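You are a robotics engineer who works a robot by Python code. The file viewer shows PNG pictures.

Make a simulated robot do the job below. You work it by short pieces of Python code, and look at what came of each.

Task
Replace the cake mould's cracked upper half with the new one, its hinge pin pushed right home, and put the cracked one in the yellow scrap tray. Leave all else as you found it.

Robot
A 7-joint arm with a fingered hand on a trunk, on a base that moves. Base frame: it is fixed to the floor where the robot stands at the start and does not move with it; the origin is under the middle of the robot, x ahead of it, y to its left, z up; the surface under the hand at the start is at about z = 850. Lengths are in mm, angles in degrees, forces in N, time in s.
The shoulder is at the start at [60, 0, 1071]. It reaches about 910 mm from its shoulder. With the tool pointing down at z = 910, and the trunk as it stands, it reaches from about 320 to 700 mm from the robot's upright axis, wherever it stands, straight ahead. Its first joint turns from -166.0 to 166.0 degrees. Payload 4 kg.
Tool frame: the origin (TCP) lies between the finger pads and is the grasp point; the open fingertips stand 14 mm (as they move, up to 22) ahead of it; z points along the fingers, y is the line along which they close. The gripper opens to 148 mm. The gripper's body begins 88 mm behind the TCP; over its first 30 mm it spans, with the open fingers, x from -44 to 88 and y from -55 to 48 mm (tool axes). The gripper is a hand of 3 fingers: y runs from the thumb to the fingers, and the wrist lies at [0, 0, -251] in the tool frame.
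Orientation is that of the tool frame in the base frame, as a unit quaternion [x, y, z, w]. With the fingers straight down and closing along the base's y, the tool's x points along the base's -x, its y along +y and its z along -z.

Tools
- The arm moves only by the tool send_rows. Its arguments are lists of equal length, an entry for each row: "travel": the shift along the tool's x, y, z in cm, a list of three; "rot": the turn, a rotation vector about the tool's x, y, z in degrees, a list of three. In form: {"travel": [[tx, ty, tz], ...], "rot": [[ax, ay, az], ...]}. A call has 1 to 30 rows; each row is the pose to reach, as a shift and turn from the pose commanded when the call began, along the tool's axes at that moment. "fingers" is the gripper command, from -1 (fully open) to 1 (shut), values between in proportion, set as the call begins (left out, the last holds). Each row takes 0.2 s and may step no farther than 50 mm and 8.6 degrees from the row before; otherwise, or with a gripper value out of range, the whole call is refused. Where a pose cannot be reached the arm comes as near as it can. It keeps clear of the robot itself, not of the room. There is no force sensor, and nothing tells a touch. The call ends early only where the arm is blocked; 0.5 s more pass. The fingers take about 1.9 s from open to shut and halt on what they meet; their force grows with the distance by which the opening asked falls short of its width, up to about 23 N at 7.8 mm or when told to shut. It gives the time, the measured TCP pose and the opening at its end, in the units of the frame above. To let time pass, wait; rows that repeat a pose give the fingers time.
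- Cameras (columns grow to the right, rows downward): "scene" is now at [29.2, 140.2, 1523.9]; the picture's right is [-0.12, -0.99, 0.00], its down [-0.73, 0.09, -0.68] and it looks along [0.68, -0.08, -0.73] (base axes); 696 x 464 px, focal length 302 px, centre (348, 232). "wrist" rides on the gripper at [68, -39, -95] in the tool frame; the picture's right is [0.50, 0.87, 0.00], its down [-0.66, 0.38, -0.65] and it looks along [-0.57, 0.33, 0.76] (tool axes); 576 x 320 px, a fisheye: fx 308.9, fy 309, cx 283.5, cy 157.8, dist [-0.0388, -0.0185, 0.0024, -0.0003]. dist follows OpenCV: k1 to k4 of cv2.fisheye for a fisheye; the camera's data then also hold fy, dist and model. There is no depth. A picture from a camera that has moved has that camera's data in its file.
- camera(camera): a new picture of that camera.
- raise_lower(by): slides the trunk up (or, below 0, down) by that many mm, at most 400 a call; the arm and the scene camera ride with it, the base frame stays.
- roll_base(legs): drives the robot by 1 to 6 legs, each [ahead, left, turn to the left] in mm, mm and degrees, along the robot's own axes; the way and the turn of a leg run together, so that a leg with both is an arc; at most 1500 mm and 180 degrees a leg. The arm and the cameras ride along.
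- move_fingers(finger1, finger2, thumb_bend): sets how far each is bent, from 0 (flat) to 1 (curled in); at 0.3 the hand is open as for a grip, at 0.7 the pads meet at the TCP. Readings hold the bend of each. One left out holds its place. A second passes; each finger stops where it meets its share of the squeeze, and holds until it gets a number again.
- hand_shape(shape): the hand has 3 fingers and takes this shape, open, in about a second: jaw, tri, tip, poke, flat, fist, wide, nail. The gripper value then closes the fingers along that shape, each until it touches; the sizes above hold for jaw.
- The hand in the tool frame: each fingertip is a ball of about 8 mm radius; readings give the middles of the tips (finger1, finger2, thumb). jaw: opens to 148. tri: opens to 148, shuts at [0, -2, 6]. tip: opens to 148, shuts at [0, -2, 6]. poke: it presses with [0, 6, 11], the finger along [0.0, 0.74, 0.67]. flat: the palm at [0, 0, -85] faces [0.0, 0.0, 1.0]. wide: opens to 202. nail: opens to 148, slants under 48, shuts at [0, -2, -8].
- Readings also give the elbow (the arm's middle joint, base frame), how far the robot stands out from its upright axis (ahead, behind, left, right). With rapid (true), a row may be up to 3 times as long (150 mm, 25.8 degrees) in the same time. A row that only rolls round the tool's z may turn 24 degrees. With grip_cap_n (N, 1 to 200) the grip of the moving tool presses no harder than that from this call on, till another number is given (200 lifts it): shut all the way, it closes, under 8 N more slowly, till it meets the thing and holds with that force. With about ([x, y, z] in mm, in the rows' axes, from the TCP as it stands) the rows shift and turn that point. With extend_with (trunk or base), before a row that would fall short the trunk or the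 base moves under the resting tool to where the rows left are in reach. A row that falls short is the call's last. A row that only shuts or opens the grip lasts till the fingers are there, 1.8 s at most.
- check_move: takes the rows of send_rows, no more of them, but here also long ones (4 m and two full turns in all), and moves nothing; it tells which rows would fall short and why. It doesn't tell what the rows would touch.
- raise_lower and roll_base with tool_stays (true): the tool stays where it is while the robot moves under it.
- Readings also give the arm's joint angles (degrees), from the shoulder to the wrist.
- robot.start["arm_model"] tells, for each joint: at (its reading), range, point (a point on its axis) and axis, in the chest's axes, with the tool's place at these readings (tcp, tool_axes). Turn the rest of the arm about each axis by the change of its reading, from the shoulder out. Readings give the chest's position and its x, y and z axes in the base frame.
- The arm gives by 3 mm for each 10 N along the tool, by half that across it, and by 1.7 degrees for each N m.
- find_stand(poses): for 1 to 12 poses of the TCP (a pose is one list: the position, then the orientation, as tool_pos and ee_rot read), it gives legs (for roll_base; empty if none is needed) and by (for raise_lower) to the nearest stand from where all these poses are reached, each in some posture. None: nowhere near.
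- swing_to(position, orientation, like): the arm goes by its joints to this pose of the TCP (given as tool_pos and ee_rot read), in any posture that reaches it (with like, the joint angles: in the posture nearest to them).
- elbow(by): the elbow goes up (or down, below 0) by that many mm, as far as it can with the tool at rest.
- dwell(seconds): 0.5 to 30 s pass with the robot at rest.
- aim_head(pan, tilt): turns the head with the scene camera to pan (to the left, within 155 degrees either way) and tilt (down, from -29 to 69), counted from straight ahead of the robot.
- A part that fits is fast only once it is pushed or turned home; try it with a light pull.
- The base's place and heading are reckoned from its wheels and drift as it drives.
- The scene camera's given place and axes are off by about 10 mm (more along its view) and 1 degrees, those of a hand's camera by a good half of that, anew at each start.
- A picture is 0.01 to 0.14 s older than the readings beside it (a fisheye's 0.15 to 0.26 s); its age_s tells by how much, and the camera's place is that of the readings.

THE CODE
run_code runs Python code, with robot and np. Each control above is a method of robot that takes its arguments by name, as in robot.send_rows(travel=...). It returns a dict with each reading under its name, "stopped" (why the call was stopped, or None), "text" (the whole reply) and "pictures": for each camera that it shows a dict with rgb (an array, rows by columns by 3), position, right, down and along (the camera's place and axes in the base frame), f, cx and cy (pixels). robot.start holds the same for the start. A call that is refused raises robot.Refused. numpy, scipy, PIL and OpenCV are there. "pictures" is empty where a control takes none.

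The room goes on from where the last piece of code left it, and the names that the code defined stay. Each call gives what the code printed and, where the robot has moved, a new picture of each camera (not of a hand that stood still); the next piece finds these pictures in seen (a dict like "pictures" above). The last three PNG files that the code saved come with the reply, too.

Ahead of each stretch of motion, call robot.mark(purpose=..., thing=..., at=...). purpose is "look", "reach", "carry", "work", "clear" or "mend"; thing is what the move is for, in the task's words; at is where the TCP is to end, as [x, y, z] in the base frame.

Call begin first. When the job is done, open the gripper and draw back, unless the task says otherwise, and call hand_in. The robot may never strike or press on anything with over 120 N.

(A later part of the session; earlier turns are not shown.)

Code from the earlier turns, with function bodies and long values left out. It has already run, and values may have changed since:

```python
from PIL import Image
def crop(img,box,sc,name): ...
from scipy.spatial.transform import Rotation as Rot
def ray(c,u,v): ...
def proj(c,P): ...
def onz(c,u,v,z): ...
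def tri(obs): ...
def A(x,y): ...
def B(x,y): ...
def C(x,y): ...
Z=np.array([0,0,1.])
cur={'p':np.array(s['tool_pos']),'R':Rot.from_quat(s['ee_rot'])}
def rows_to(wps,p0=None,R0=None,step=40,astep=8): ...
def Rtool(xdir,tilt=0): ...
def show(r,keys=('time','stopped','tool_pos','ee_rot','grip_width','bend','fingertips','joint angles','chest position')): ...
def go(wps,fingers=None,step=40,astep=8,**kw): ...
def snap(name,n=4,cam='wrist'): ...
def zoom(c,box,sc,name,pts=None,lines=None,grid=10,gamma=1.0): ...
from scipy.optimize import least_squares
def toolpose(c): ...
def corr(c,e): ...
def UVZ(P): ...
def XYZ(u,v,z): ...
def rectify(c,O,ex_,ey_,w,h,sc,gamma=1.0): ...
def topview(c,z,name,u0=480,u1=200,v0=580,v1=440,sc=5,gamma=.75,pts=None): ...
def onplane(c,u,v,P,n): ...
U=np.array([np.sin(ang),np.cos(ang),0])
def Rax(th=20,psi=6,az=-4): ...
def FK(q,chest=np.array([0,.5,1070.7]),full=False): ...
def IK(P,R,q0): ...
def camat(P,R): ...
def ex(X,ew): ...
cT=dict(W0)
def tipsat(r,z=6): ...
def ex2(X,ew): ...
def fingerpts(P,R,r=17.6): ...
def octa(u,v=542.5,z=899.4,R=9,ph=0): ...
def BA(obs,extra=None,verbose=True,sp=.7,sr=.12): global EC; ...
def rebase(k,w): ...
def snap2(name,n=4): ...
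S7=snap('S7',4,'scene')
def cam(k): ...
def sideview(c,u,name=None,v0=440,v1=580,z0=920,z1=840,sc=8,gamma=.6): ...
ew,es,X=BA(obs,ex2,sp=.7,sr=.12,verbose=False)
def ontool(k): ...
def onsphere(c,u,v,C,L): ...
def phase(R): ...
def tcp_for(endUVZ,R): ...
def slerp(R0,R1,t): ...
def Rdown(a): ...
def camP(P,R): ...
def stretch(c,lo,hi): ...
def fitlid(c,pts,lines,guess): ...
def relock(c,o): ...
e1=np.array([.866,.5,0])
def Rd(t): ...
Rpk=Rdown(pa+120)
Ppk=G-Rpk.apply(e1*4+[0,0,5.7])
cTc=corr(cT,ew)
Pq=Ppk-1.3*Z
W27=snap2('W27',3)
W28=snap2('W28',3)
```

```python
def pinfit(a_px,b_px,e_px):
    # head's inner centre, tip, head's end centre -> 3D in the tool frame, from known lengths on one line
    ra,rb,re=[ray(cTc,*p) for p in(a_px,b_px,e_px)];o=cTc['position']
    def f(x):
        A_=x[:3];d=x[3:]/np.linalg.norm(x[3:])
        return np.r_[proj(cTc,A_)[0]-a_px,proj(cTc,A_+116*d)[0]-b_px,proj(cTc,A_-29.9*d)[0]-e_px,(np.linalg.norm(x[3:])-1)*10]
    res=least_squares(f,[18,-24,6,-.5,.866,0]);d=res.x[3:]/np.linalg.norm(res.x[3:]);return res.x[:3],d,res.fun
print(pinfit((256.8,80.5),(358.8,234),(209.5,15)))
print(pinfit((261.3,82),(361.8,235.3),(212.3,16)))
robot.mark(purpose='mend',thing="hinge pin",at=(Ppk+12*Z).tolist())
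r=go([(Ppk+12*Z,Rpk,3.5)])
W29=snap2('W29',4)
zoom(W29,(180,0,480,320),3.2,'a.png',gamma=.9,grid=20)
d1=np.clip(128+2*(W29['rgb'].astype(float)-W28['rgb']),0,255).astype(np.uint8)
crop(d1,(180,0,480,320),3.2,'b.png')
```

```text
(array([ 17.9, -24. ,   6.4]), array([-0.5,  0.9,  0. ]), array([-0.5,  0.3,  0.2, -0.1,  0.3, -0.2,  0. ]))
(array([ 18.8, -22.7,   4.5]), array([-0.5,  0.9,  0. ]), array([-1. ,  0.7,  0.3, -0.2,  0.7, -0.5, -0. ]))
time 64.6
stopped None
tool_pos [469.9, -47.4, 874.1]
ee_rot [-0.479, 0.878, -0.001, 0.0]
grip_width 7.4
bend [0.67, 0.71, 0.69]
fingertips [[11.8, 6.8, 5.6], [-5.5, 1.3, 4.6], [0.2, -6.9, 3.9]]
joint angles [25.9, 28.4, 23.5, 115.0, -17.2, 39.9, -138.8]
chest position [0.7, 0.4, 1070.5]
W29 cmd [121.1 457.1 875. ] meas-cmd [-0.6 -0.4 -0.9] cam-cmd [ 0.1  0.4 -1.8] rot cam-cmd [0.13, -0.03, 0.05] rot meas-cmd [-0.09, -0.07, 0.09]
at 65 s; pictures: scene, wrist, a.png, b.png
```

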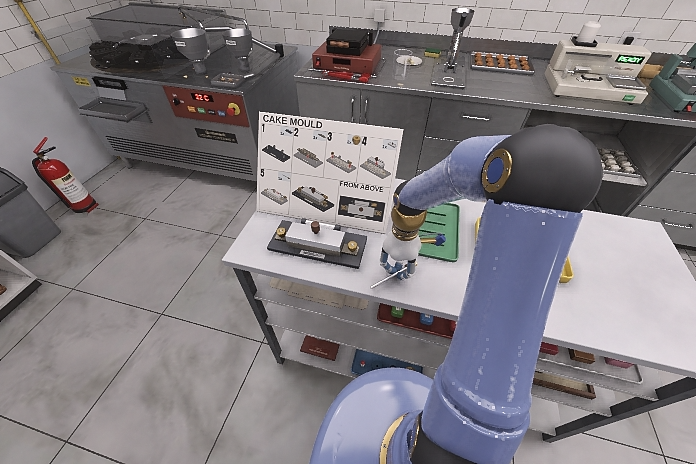

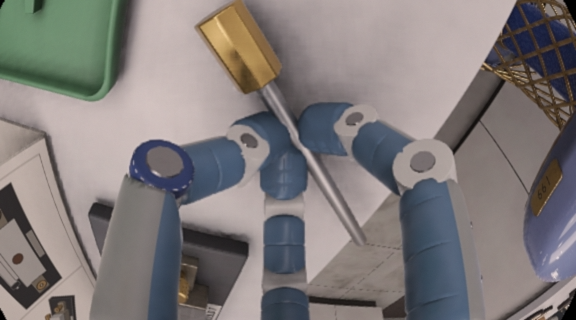

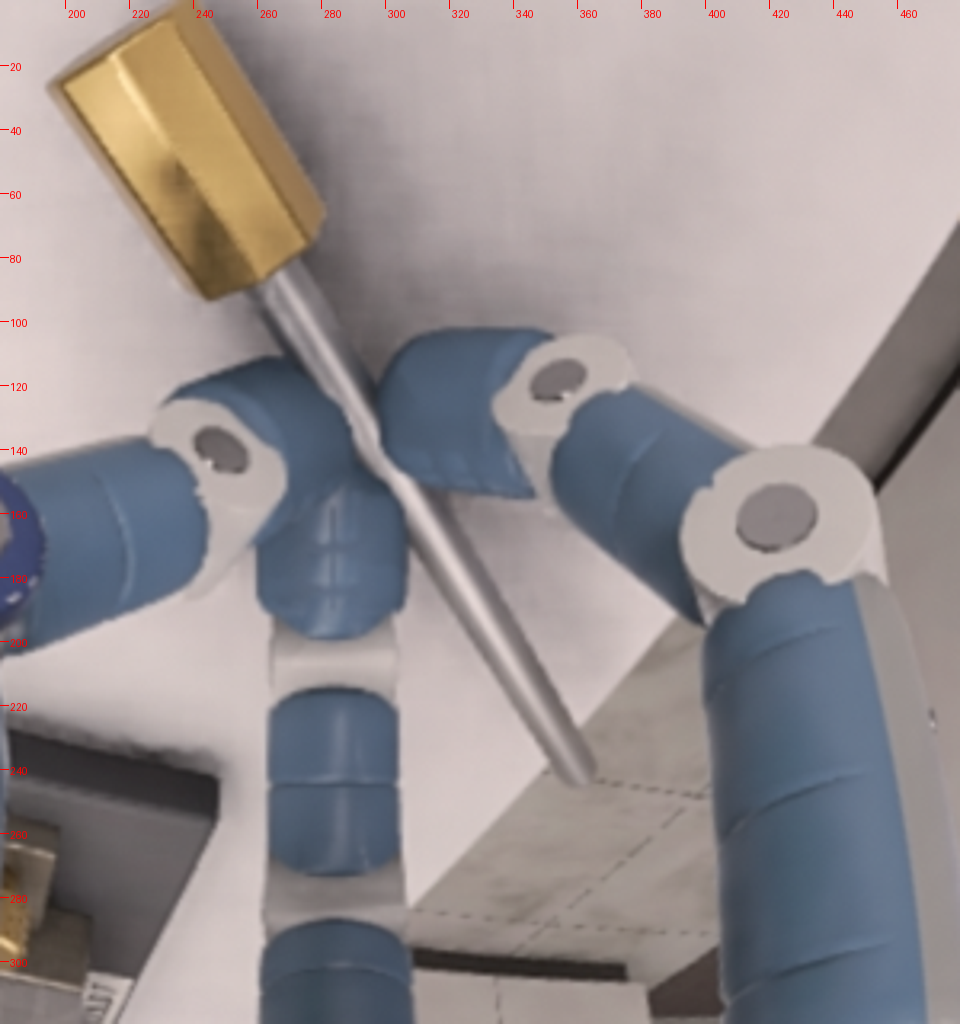

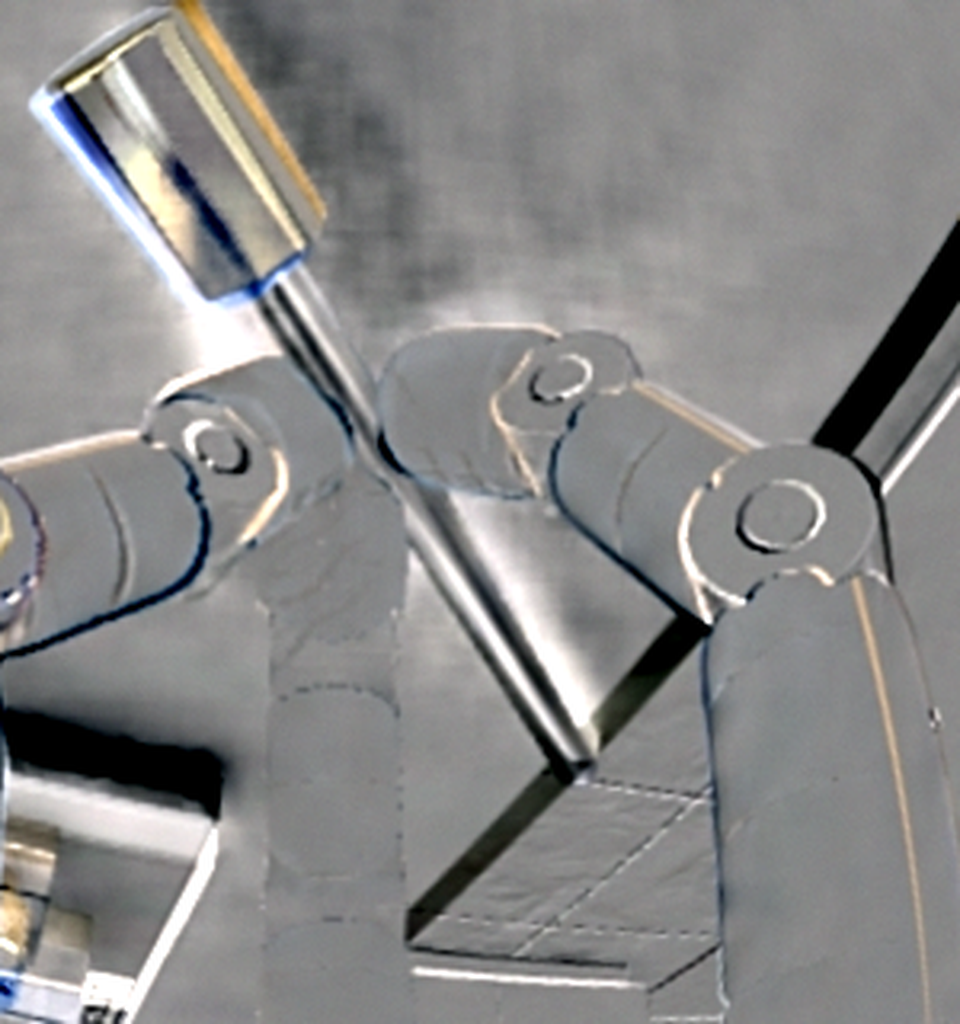

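```python
hT,dT,res_=pinfit((264,78.3),(361,243),(217,9.5));print(hT,dT.round(3).tolist(),res_.round(1))
tT=hT+116*dT
def Rpin(dT,dW,R0):
    # smallest change of R0 that lays the pin along dW
    a=R0.apply(dT);ax=np.cross(a,dW);return Rot.from_rotvec(ax/np.linalg.norm(ax)*np.arcsin(np.linalg.norm(ax)))*R0
Rin=Rpin(dT,U,Rdown(189.45));print((Rin*Rdown(189.45).inv()).as_rotvec(degrees=True))
def tcp_tip(tipUVZ,R):return XYZ(*tipUVZ)-R.apply(tT)
Pi0=tcp_tip((268,543.5,902),Rin)
wp=[(Ppk+40*Z,Rpk,14),(XYZ(135,485,935),slerp(Rpk,Rin,.45)),(XYZ(160,535,930),slerp(Rpk,Rin,.95)),(Pi0+XYZ(-6,0,8),Rin,12),(Pi0,Rin,5)]
for w in wp:print(UVZ(w[0]+w[1].apply(tT)),UVZ(w[0]))
tr,ro=rows_to(wp,step=20,astep=6)
print(len(tr),robot.check_move(travel=tr,rot=ro)['text'])
robot.mark(purpose='carry',thing="hinge pin",at=Pi0.tolist())
r=go(wp,step=20,astep=6)
W30=snap2('W30',6)
c=corr(W30,ew)
zoom(W30,(180,0,480,320),3.6,'a.png',gamma=.8,grid=20,pts=proj(c,[X['studR'],X['tabF'],X['tabB'],XYZ(298.5,543.7,898.4),XYZ(279,526,908.5)]),lines=[proj(cTc,[hT,tT])])
S30=snap('S30',3,'scene');zoom(S30,(290,195,430,275),9,'b.png')
```

```text
[ 20.6 -22.7   4.3] [-0.529, 0.849, -0.0] [-1.2  0.8  0.4 -0.3  0.9 -0.6  0. ]
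[-0.   0.   1.9]
[177.1 391.8 898.8] [121.1 457.1 903. ]
[210.3 443.6 930.8] [135. 485. 935.]
[245.5 526.1 925.8] [160. 535. 930.]
[262.  543.5 910. ] [176.2 549.  914.3]
[268.  543.5 902. ] [182.2 549.  906.3]
15 every row is in reach
fingertips at the last pose, as now bent (base frame): [[565.0, -18.0, 899.0], [583.0, -20.0, 900.0], [580.0, -29.0, 900.0]]
time 67.8
stopped None
tool_pos [578.5, -22.6, 903.7]
ee_rot [-0.099, 0.995, 0.001, 0.001]
grip_width 7.2
bend [0.68, 0.71, 0.69]
fingertips [[12.5, 6.3, 4.9], [-5.5, 1.3, 4.6], [0.2, -6.9, 3.9]]
joint angles [12.6, 38.3, 14.6, 88.3, -10.9, 54.8, -96.1]
chest position [0.4, 1.3, 1069.6]
W30 cmd [182.2 549.  906.3] meas-cmd [-0.3  0.6 -2.6] cam-cmd [-1.9 -0.2 -1.6] rot cam-cmd [0.06, 0.15, -0.16] rot meas-cmd [-0.05, 0.17, -0.03]
at 68 s; pictures: scene, wrist, a.png, b.png
```

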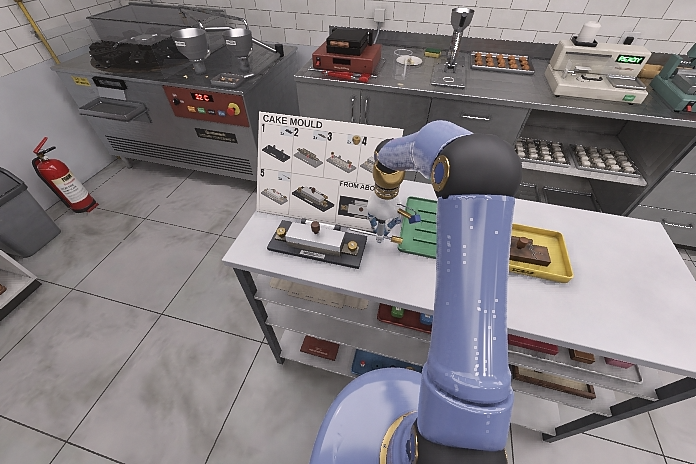

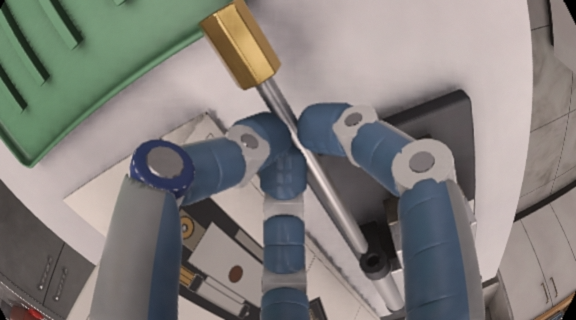

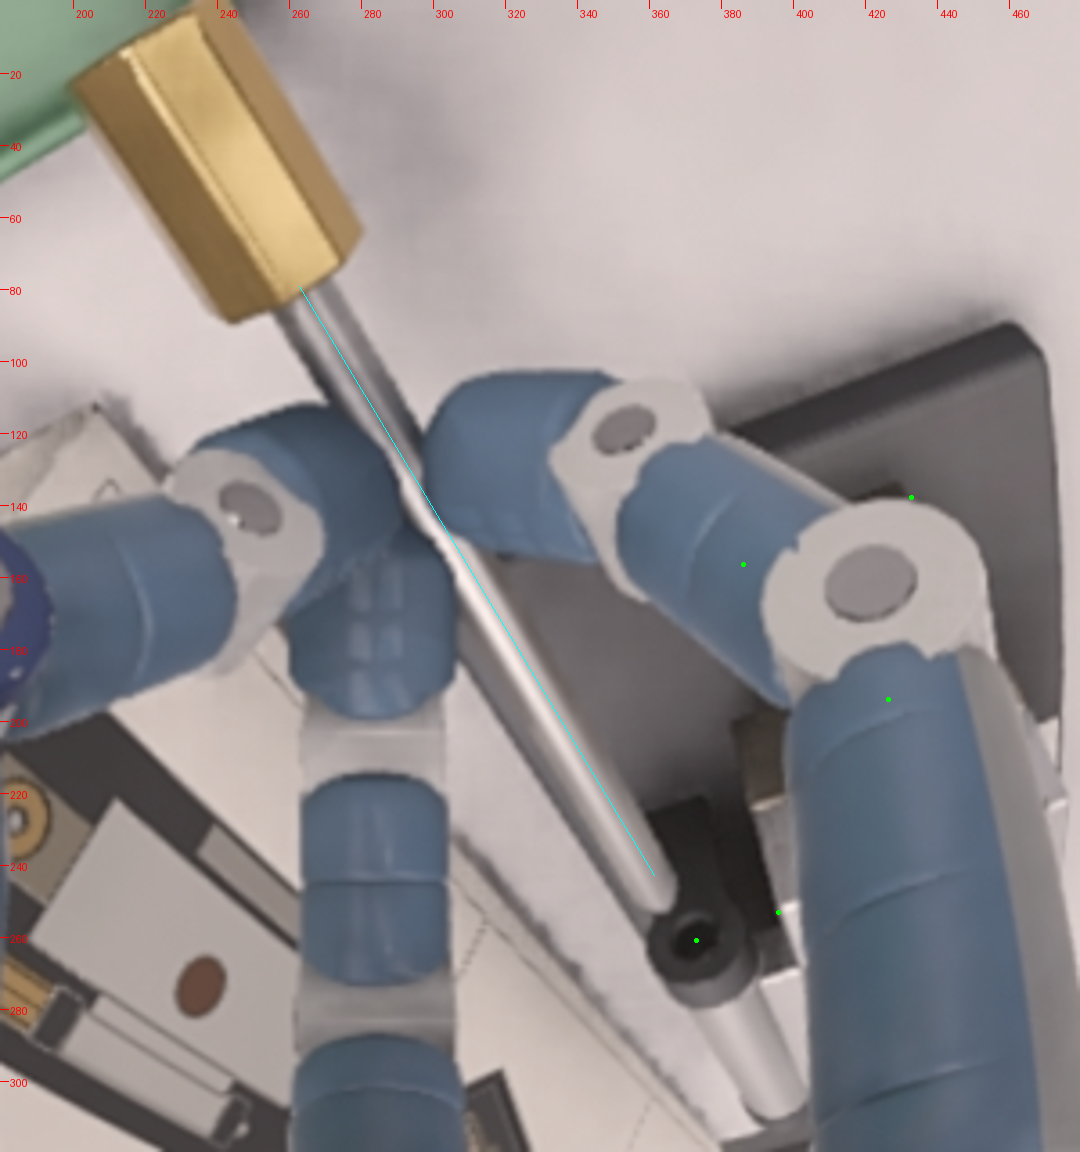

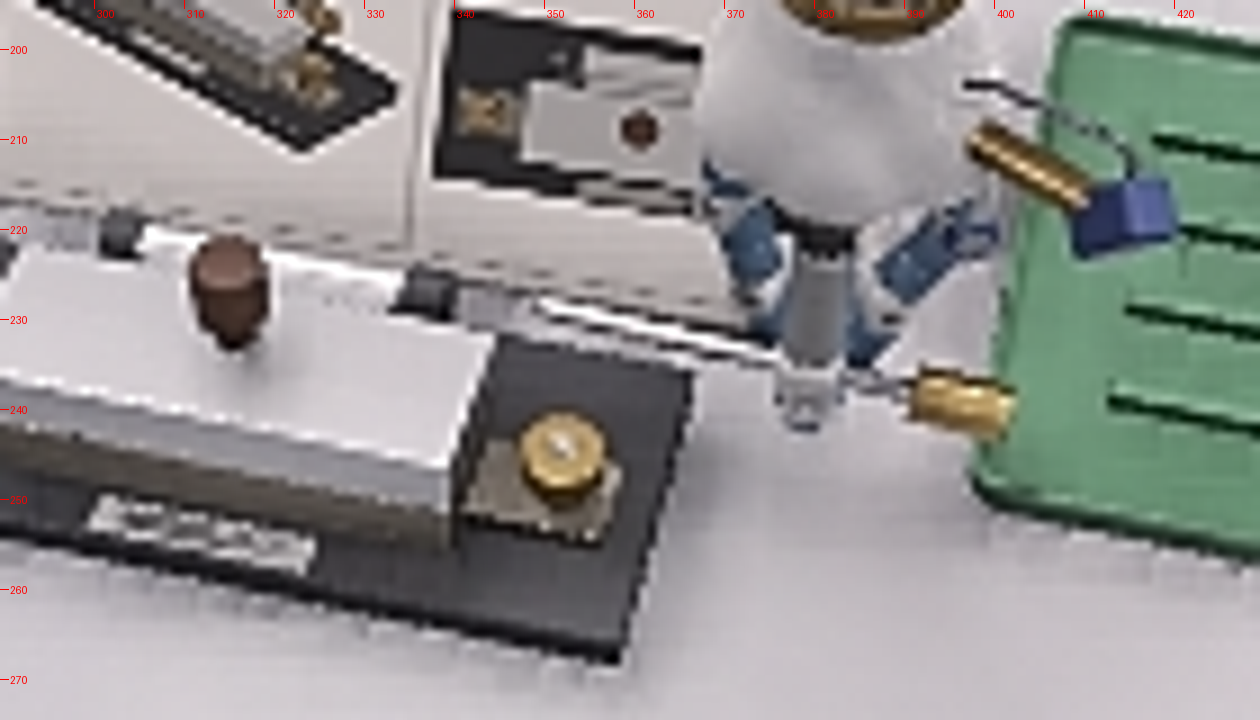

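```python
zoom(W30,(335,210,415,315),11,'a.png',gamma=.6)
zoom(W30,(190,0,300,100),11,'b.png',gamma=.9)
hT,dT,res_=pinfit((261.3,75),(363.5,250.3),(219,5));print(hT,dT.round(3).tolist(),res_.round(1))
tT=hT+116*dT;P,R=W30['P'],W30['R']
print(UVZ(P+R.apply(hT)),UVZ(P+R.apply(tT)))
Sc=corr(S30,es)
zoom(S30,(330,218,410,250),16,'c.png',pts=proj(Sc,[P+R.apply(hT-30*dT),P+R.apply(hT),P+R.apply(tT),XYZ(298.5,543.7,898.4),X['studR']]))
```

```text
[ 20.7 -23.4   7. ] [-0.522, 0.85, -0.077] [ 0.4 -0.2 -0.1  0.1 -0.3  0.2  0. ]
[150.7 543.9 897.9] [266.3 543.2 906.9]
at 68 s; pictures: a.png, b.png, c.png
```

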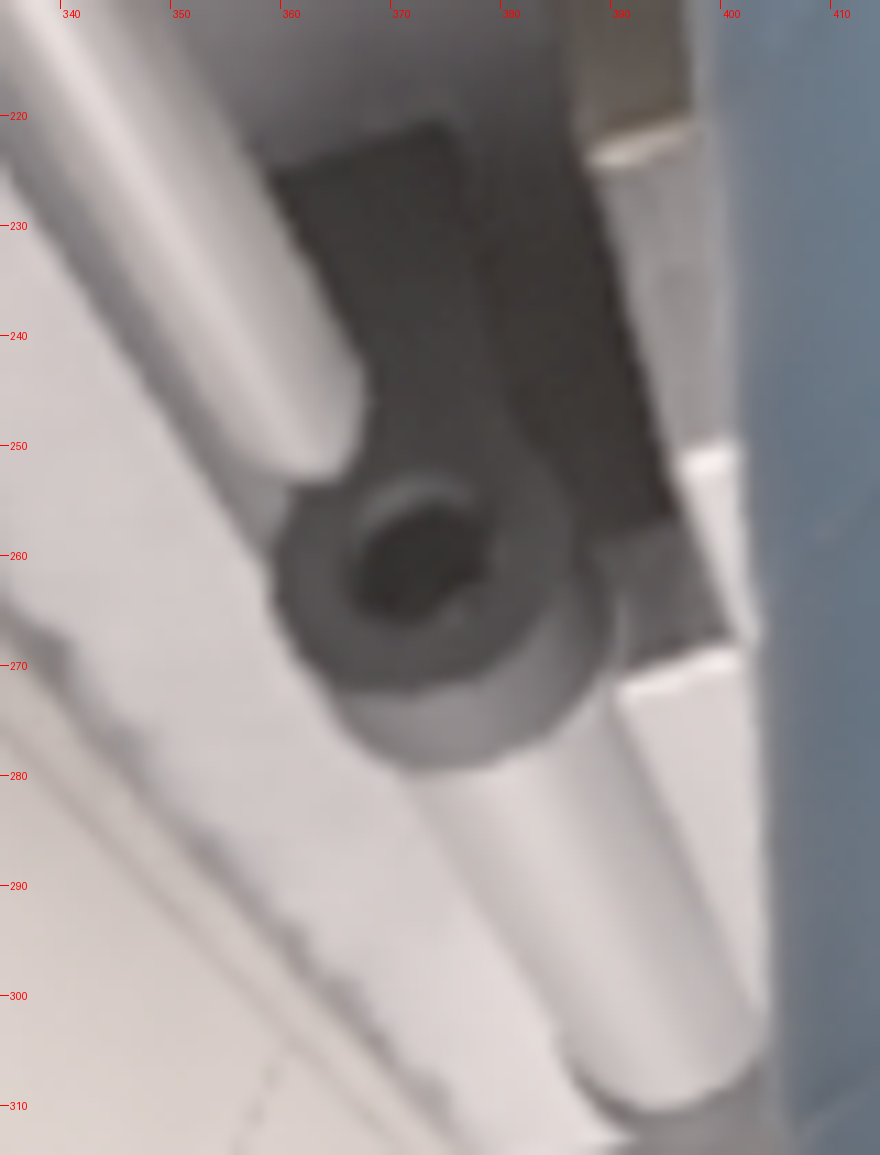

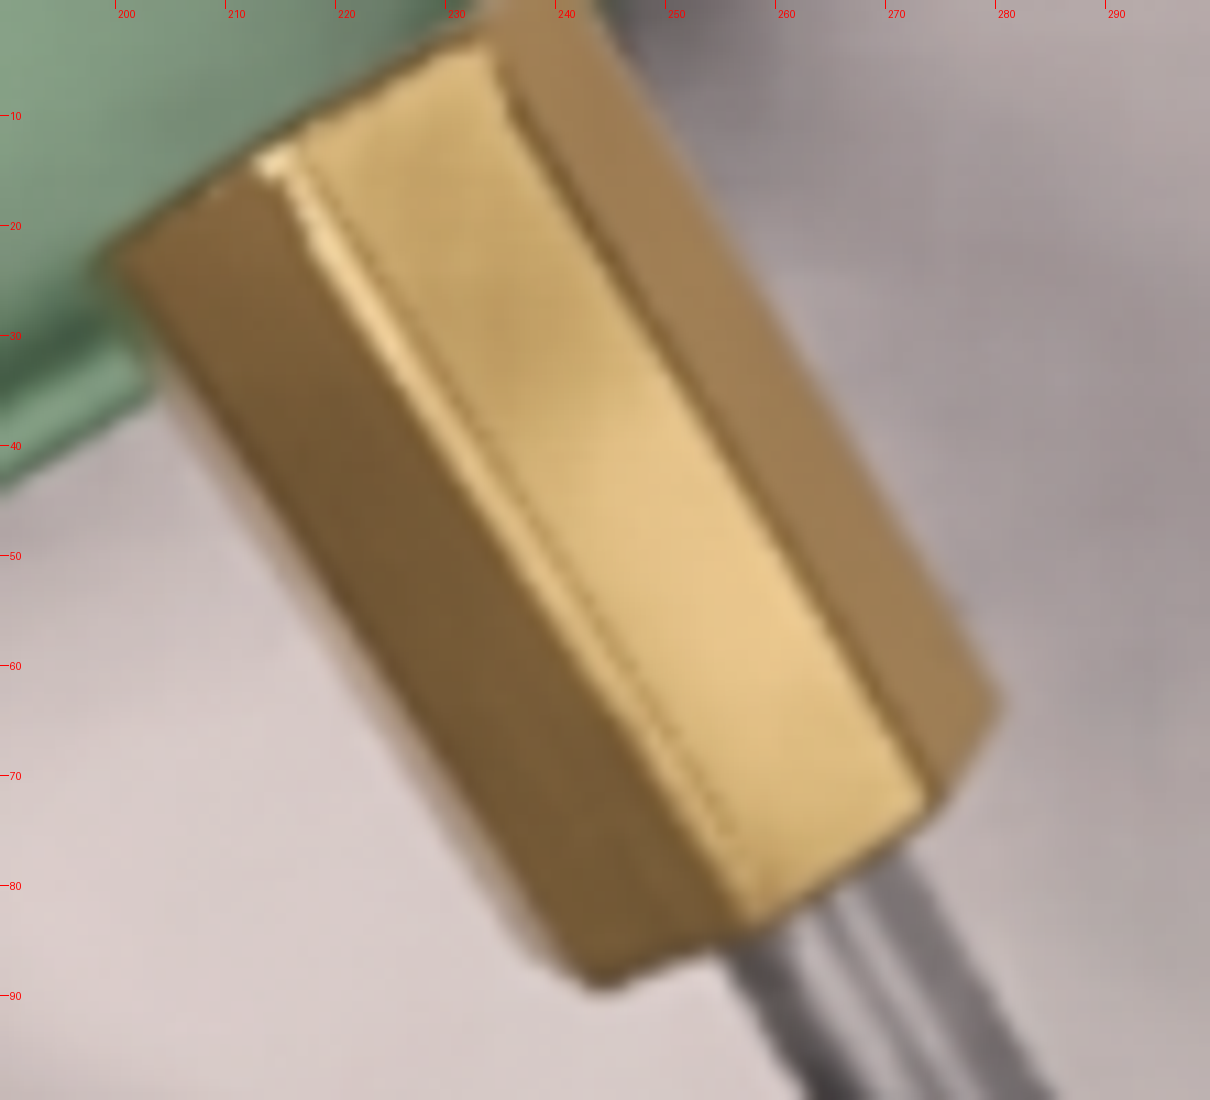

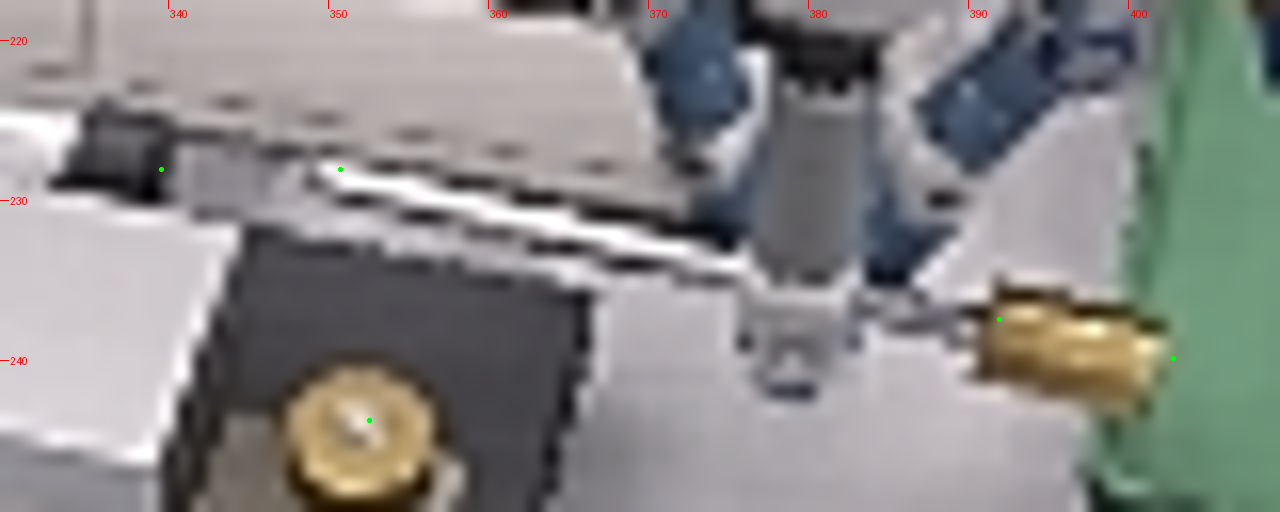

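```python
LP=118
def pinfit(a_px,b_px,e_px):
    def f(x):
        A_=x[:3];d=x[3:]/np.linalg.norm(x[3:])
        return np.r_[proj(cTc,A_)[0]-a_px,proj(cTc,A_+LP*d)[0]-b_px,proj(cTc,A_-29.9*d)[0]-e_px,(np.linalg.norm(x[3:])-1)*10]
    res=least_squares(f,[18,-24,6,-.5,.866,0]);d=res.x[3:]/np.linalg.norm(res.x[3:]);return res.x[:3],d,res.fun
hT,dT,res_=pinfit((260.5,74.5),(363.3,251),(220.5,9));print(hT,dT.round(3).tolist(),res_.round(1))
# the grip point is better known than the head's size: keep the axis through the tips' height
def pinfit2(a_px,b_px,zg=5.0):
    def f(x):
        A_=x[:3];d=x[3:]/np.linalg.norm(x[3:])
        return np.r_[proj(cTc,A_)[0]-a_px,proj(cTc,A_+LP*d)[0]-b_px,((A_+31*d)[2]-zg),(np.linalg.norm(x[3:])-1)*10]
    res=least_squares(f,[18,-24,6,-.5,.866,0]);d=res.x[3:]/np.linalg.norm(res.x[3:]);return res.x[:3],d
hT,dT=pinfit2((260.5,74.5),(363.3,251));tT=hT+LP*dT;print(hT,dT.round(3).tolist(),UVZ(P+R.apply(hT)),UVZ(P+R.apply(tT)))
holeL=onplane(c,372.5,260.2,XYZ(298.5,0,0),U);print('hole',UVZ(holeL))
```

```text
[ 17.8 -22.7  13.5] [-0.511, 0.852, -0.116] [ 0.2 -0.1 -0.1  0.  -0.1  0.1 -0. ]
[ 20.5 -23.8   7.2] [-0.523, 0.85, -0.072] [150.5 544.3 897.6] [268.1 543.7 906.2]
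hole [298.5 544.  897.7]
at 68 s; pictures: none, as the robot has not moved
```

```python
tipW=onplane(c,363.3,251,XYZ(270.3,0,0),U);hinW=onplane(c,260.5,74.5,XYZ(0,0,896.5),Z);print(UVZ(tipW),UVZ(hinW))
tT=R.inv().apply(tipW-P);hT=R.inv().apply(hinW-P);dT=(tT-hT)/np.linalg.norm(tT-hT);print(tT,hT)
def aim(tip_target,dir_target,P,R,tT,dT):
    Rn_=Rpin(dT,dir_target/np.linalg.norm(dir_target),R);Pn_=tip_target-Rn_.apply(tT)
    return cur['p']+(Pn_-P),(Rn_*R.inv())*cur['R']
Pa,Ra2=aim(XYZ(292,544,896.8),XYZ(1,0,-.02),P,R,tT,dT)
print(UVZ(Pa),UVZ((Ra2*cur['R'].inv()).as_rotvec(degrees=True)))
robot.mark(purpose='work',thing="hinge pin",at=(Pa+55*U).tolist())
r=go([(Pa-8*U,Ra2,8),(Pa-2*U,Ra2),(Pa,Ra2)])
W31=snap2('W31',3)
c=corr(W31,ew)
zoom(W31,(325,195,405,300),11,'a.png',gamma=.6,pts=np.vstack([proj(cTc,tT),proj(c,XYZ(298.5,544,897.7))]))
S31=snap('S31',2,'scene');zoom(S31,(325,218,405,250),16,'c.png')
zoom(S7,(325,218,405,250),16,'b.png')
```

```text
[270.3 544.1 905. ] [150.9 544.6 896.5]
[-42.6  78.1   0.1] [ 20.  -23.6   8.3]
[204.2 548.5 906.1] [-0.  -5.2 -0.2]
time 68.9
stopped None
tool_pos [586.3, -3.2, 905.1]
ee_rot [-0.098, 0.994, -0.041, -0.018]
grip_width 7.1
bend [0.68, 0.71, 0.69]
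fingertips [[10.7, 6.3, 5.4], [-5.5, 1.3, 4.6], [0.2, -6.9, 3.9]]
joint angles [6.1, 40.5, 12.2, 84.0, -14.9, 58.9, -89.8]
chest position [0.2, 1.3, 1069.6]
W31 cmd [204.2 548.5 906.1] meas-cmd [-1.4  1.6 -1. ] cam-cmd [-0.3  1.  -1.5] rot cam-cmd [-0.2, 0.15, 0.12] rot meas-cmd [-0.22, 0.08, 0.13]
at 69 s; pictures: scene, wrist, a.png, c.png, b.png
```

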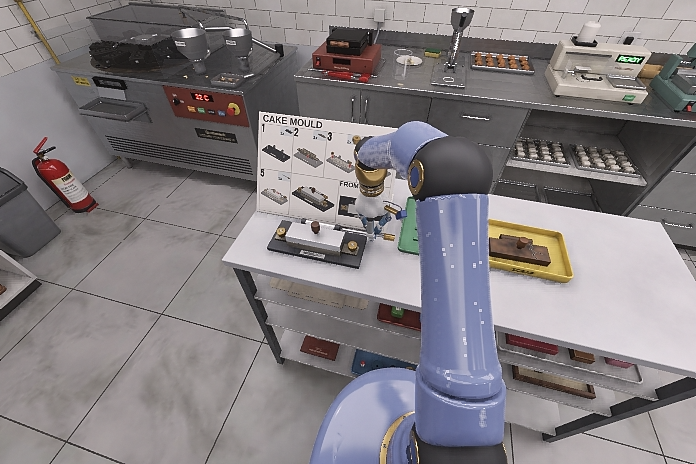

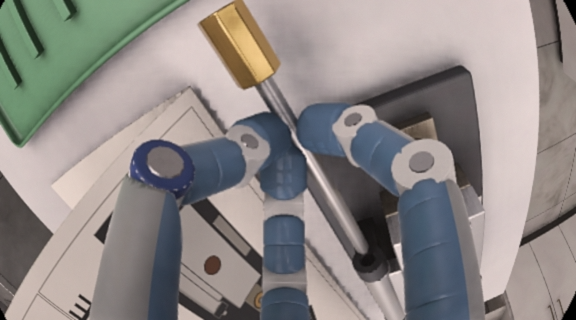

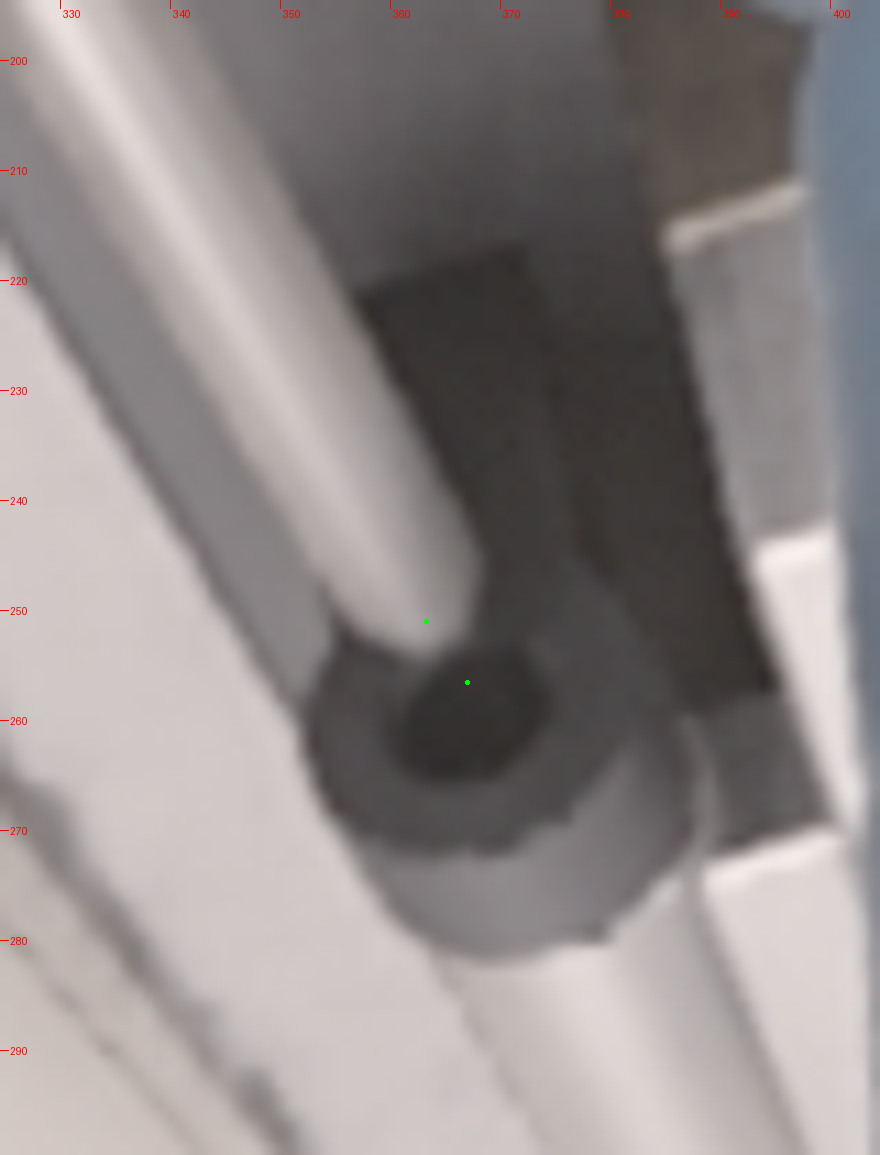

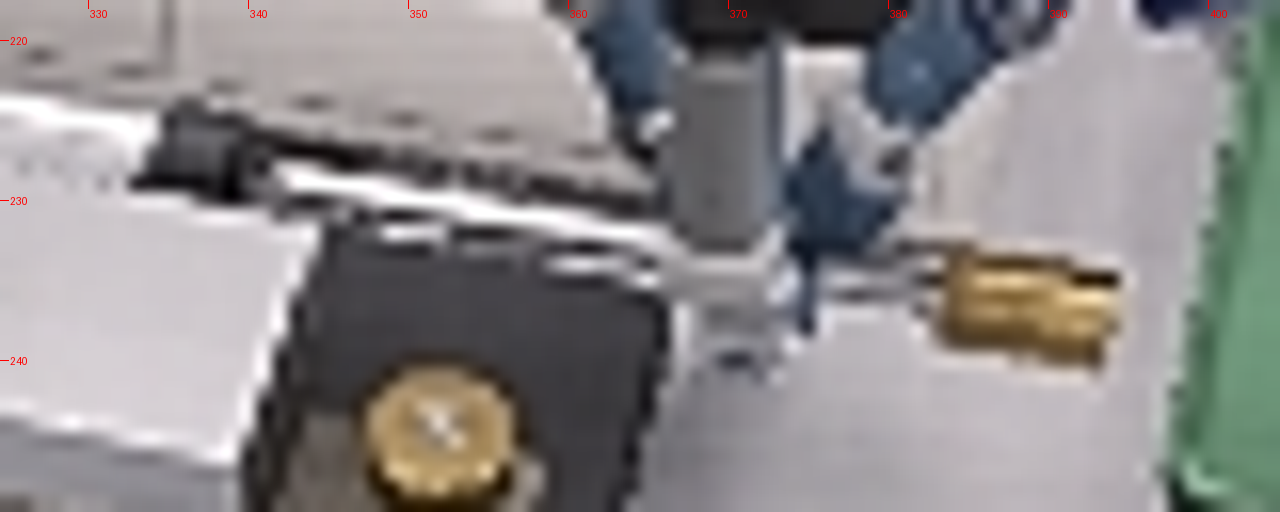

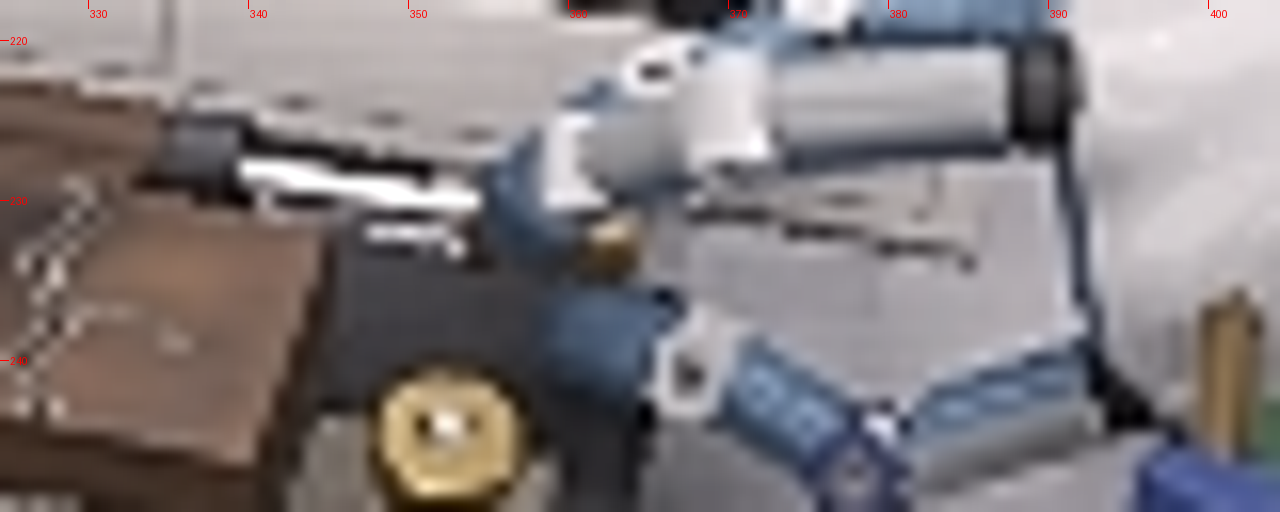

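```python
P,R=W31['P'],W31['R']
holeL=onplane(c,367.1,258.4,XYZ(298.5,0,0),U)
tipW=onplane(c,363.7,252.1,XYZ(291.7,0,0),U);hinW=P+R.apply(hT)
print('hole',UVZ(holeL),'tip',UVZ(tipW),'head',UVZ(hinW))
tT=R.inv().apply(tipW-P);dT=(tT-hT)/np.linalg.norm(tT-hT)
h=UVZ(holeL)
Pb,Rb=aim(XYZ(295,h[1],h[2]-.3),XYZ(1,0,-.003),P,R,tT,dT)
print(UVZ(Pb-cur['p']),UVZ((Rb*cur['R'].inv()).as_rotvec(degrees=True)))
r=go([(Pb,Rb,2),(Pb+26*U,Rb,3.3)])
W32=snap2('W32',3)
c=corr(W32,ew)
zoom(W32,(290,150,420,310),7,'a.png',gamma=.6,pts=np.vstack([proj(cTc,[hT,tT]),proj(c,XYZ(298.5,544,897.7))]))
S32=snap('S32',2,'scene');zoom(S32,(275,210,405,260),10,'c.png')
```

```text
hole [298.5 544.1 899. ] tip [291.7 544.3 898.5] head [172.4 544.8 899.7]
[ 3.2 -0.5 -0.4] [-0.   0.4 -0.2]
time 71.3
stopped None
tool_pos [594.6, 25.4, 902.9]
ee_rot [-0.094, 0.995, -0.037, -0.017]
grip_width 6.0
bend [0.71, 0.71, 0.69]
fingertips [[6.5, 2.4, 3.2], [-6.0, 1.2, 4.7], [-0.3, -6.0, 3.8]]
joint angles [3.4, 42.3, 12.6, 81.0, -14.6, 60.2, -87.1]
chest position [0.2, 1.2, 1069.6]
W32 cmd [233.5 548.  905.7] meas-cmd [-1.  -0.2 -2.8] cam-cmd [ 0.4 -0.2 -2.7] rot cam-cmd [-0.15, 0.28, -0.14] rot meas-cmd [-0.14, 0.11, -0.1]
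at 72 s; pictures: scene, wrist, a.png, c.png
```

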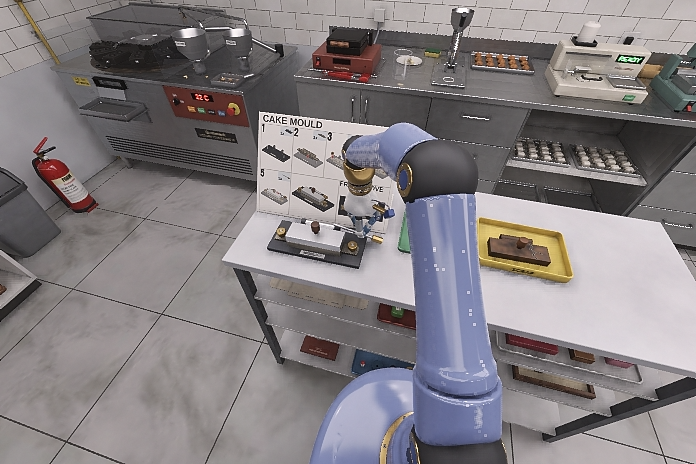

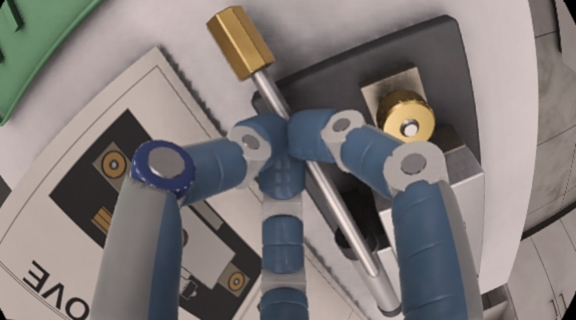

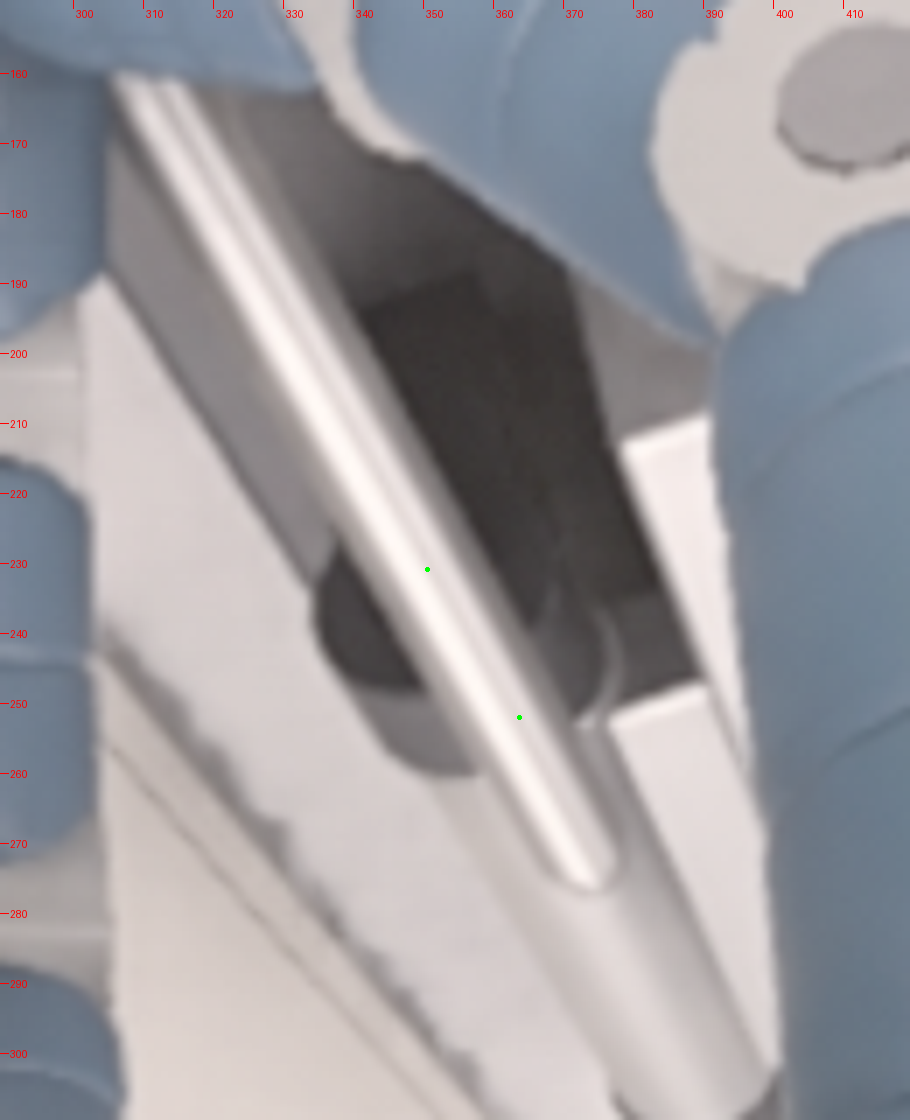

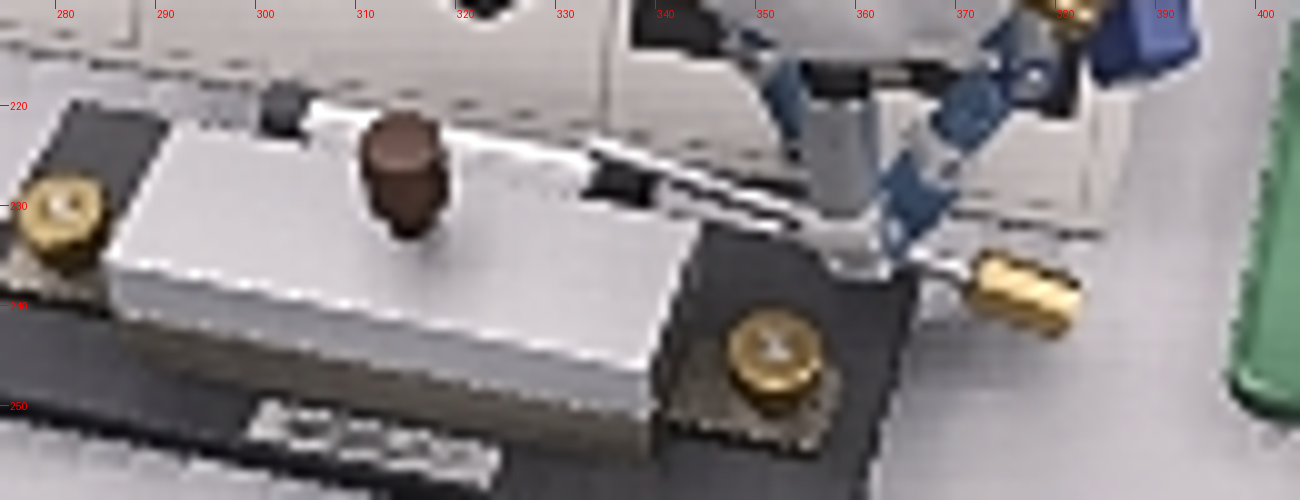

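```python
Sc=corr(S32,es);P,R=W32['P'],W32['R']
def sc_(x,y):return (x+.45,y+.3)
for n,a,b in[('tip',(374,275.5),sc_(333.2,223.8)),('hin',(255.5,67),sc_(372,237.3)),('end',(225,13.5),sc_(382.5,240.5))]:
    Q,e=tri([(c,*a),(Sc,*b)]);print(n,UVZ(Q),R.inv().apply(Q-P),e)
zoom(W32,(190,0,370,190),6,'a.png',gamma=.8)
t=snap('tmp',2);print(np.abs(t['rgb'].astype(float)-W32['rgb']).max())
Image.fromarray(np.hstack([W32['rgb'][:,180:420],t['rgb'][:,180:420]])).resize((1440,960)).save('b.png')
```

```text
tip [313.5 537.4 919.2] [-32.   72.7 -21.8] [array([ 1.2, -2.3]), array([-0.1, -0.5])]
hin [204.3 549.3 876.8] [ 12.7 -23.5  29.3] [array([0.1, 0.3]), array([0., 0.])]
end [175.5 550.  870.6] [ 26.8 -47.9  37.9] [array([-1.8, -2.8]), array([-0.5, -0.1])]
77.0
at 74 s; pictures: a.png, b.png
```

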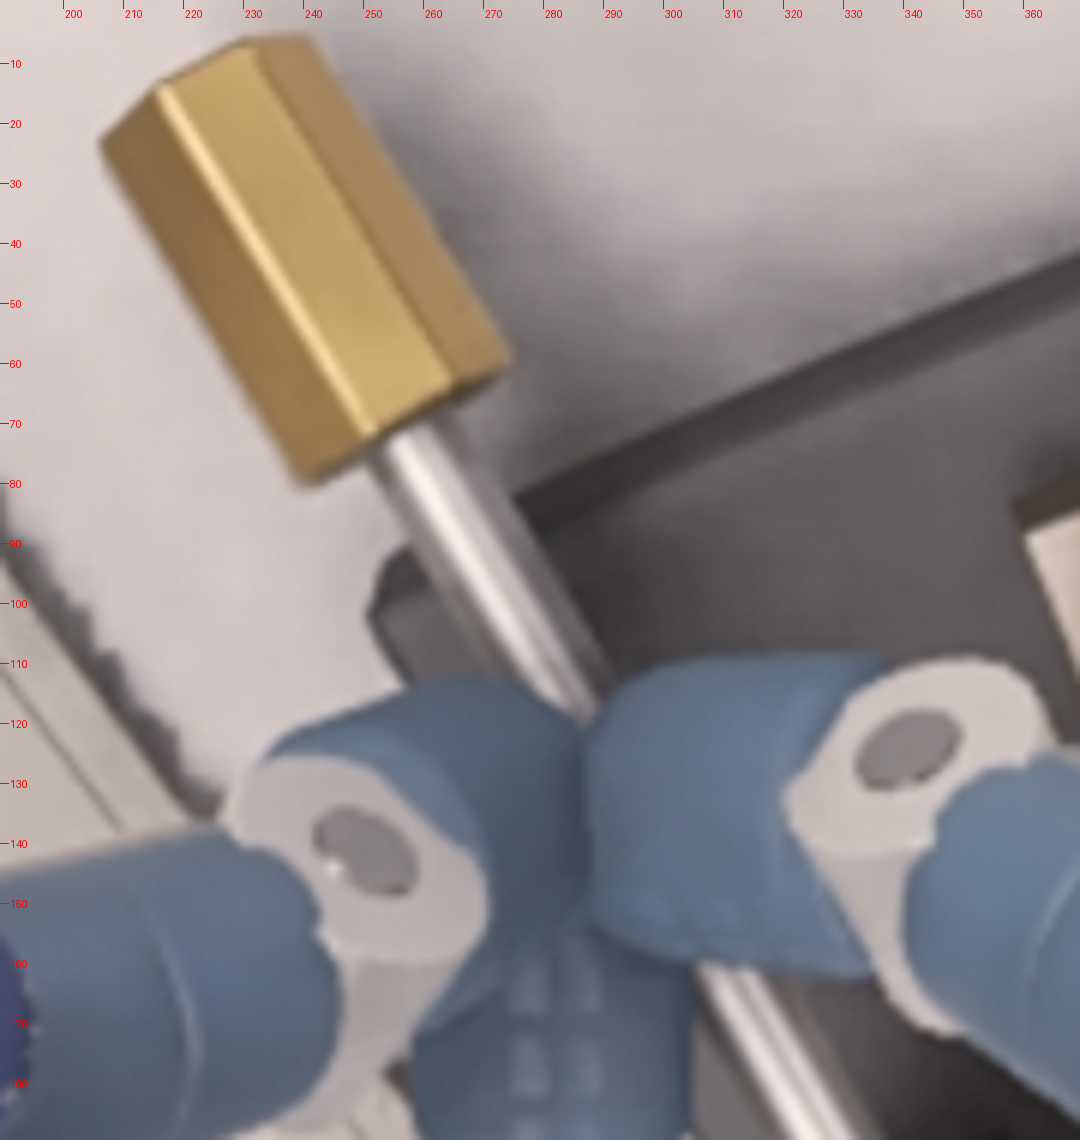

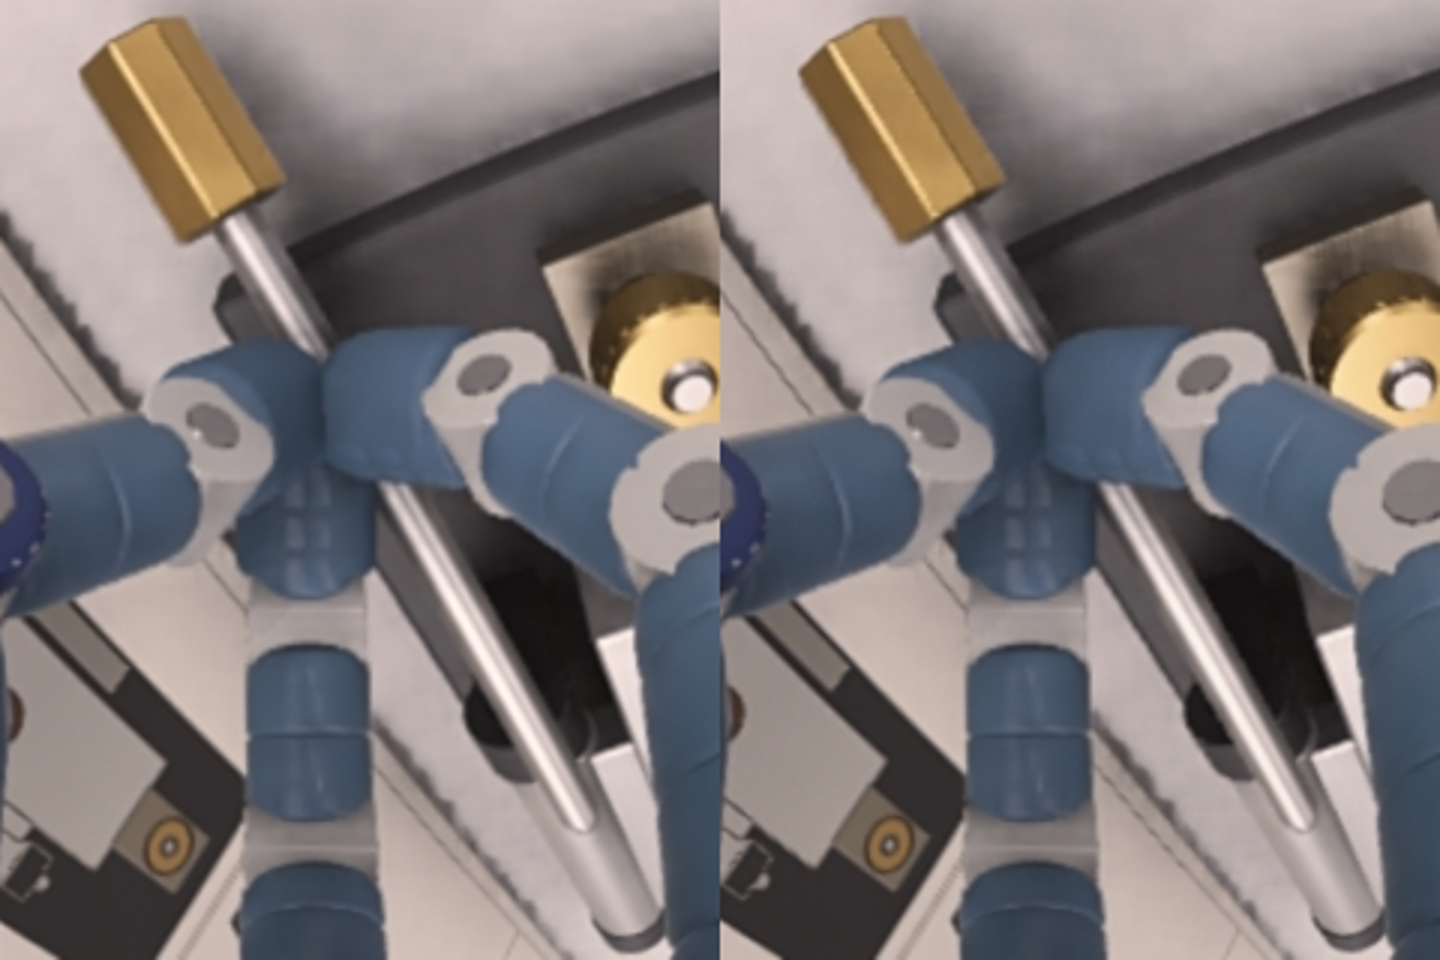

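```python
p=cur['p'].copy();Rb=cur['R']
Pd=p+XYZ(-35,-1,-20)
robot.mark(purpose='mend',thing="hinge pin",at=Pd.tolist())
r=go([(p+XYZ(-26,-1,-6),Rb,6),(Pd,Rb,4.5)])
W33=snap2('W33',3)
S33=snap('S33',2,'scene');zoom(S33,(275,210,415,260),9,'c.png')
crop(W33['rgb'],(100,0,500,320),3,'a.png')
```

```text
time 76.6
stopped None
tool_pos [581.6, -6.8, 884.0]
ee_rot [-0.094, 0.995, -0.038, -0.017]
grip_width 5.9
bend [0.71, 0.71, 0.69]
fingertips [[6.6, 3.6, 3.1], [-7.3, 2.2, 5.0], [0.1, -5.4, 2.7]]
joint angles [6.7, 41.6, 12.1, 86.0, -15.0, 55.7, -89.5]
chest position [0.1, 1.3, 1069.7]
W33 cmd [198.5 547.  885.7] meas-cmd [-0.7 -0.  -1.7] cam-cmd [-0.2 -0.5 -3. ] rot cam-cmd [-0.2, 0.12, -0.06] rot meas-cmd [-0.19, 0.01, -0.1]
at 77 s; pictures: scene, wrist, c.png, a.png
```

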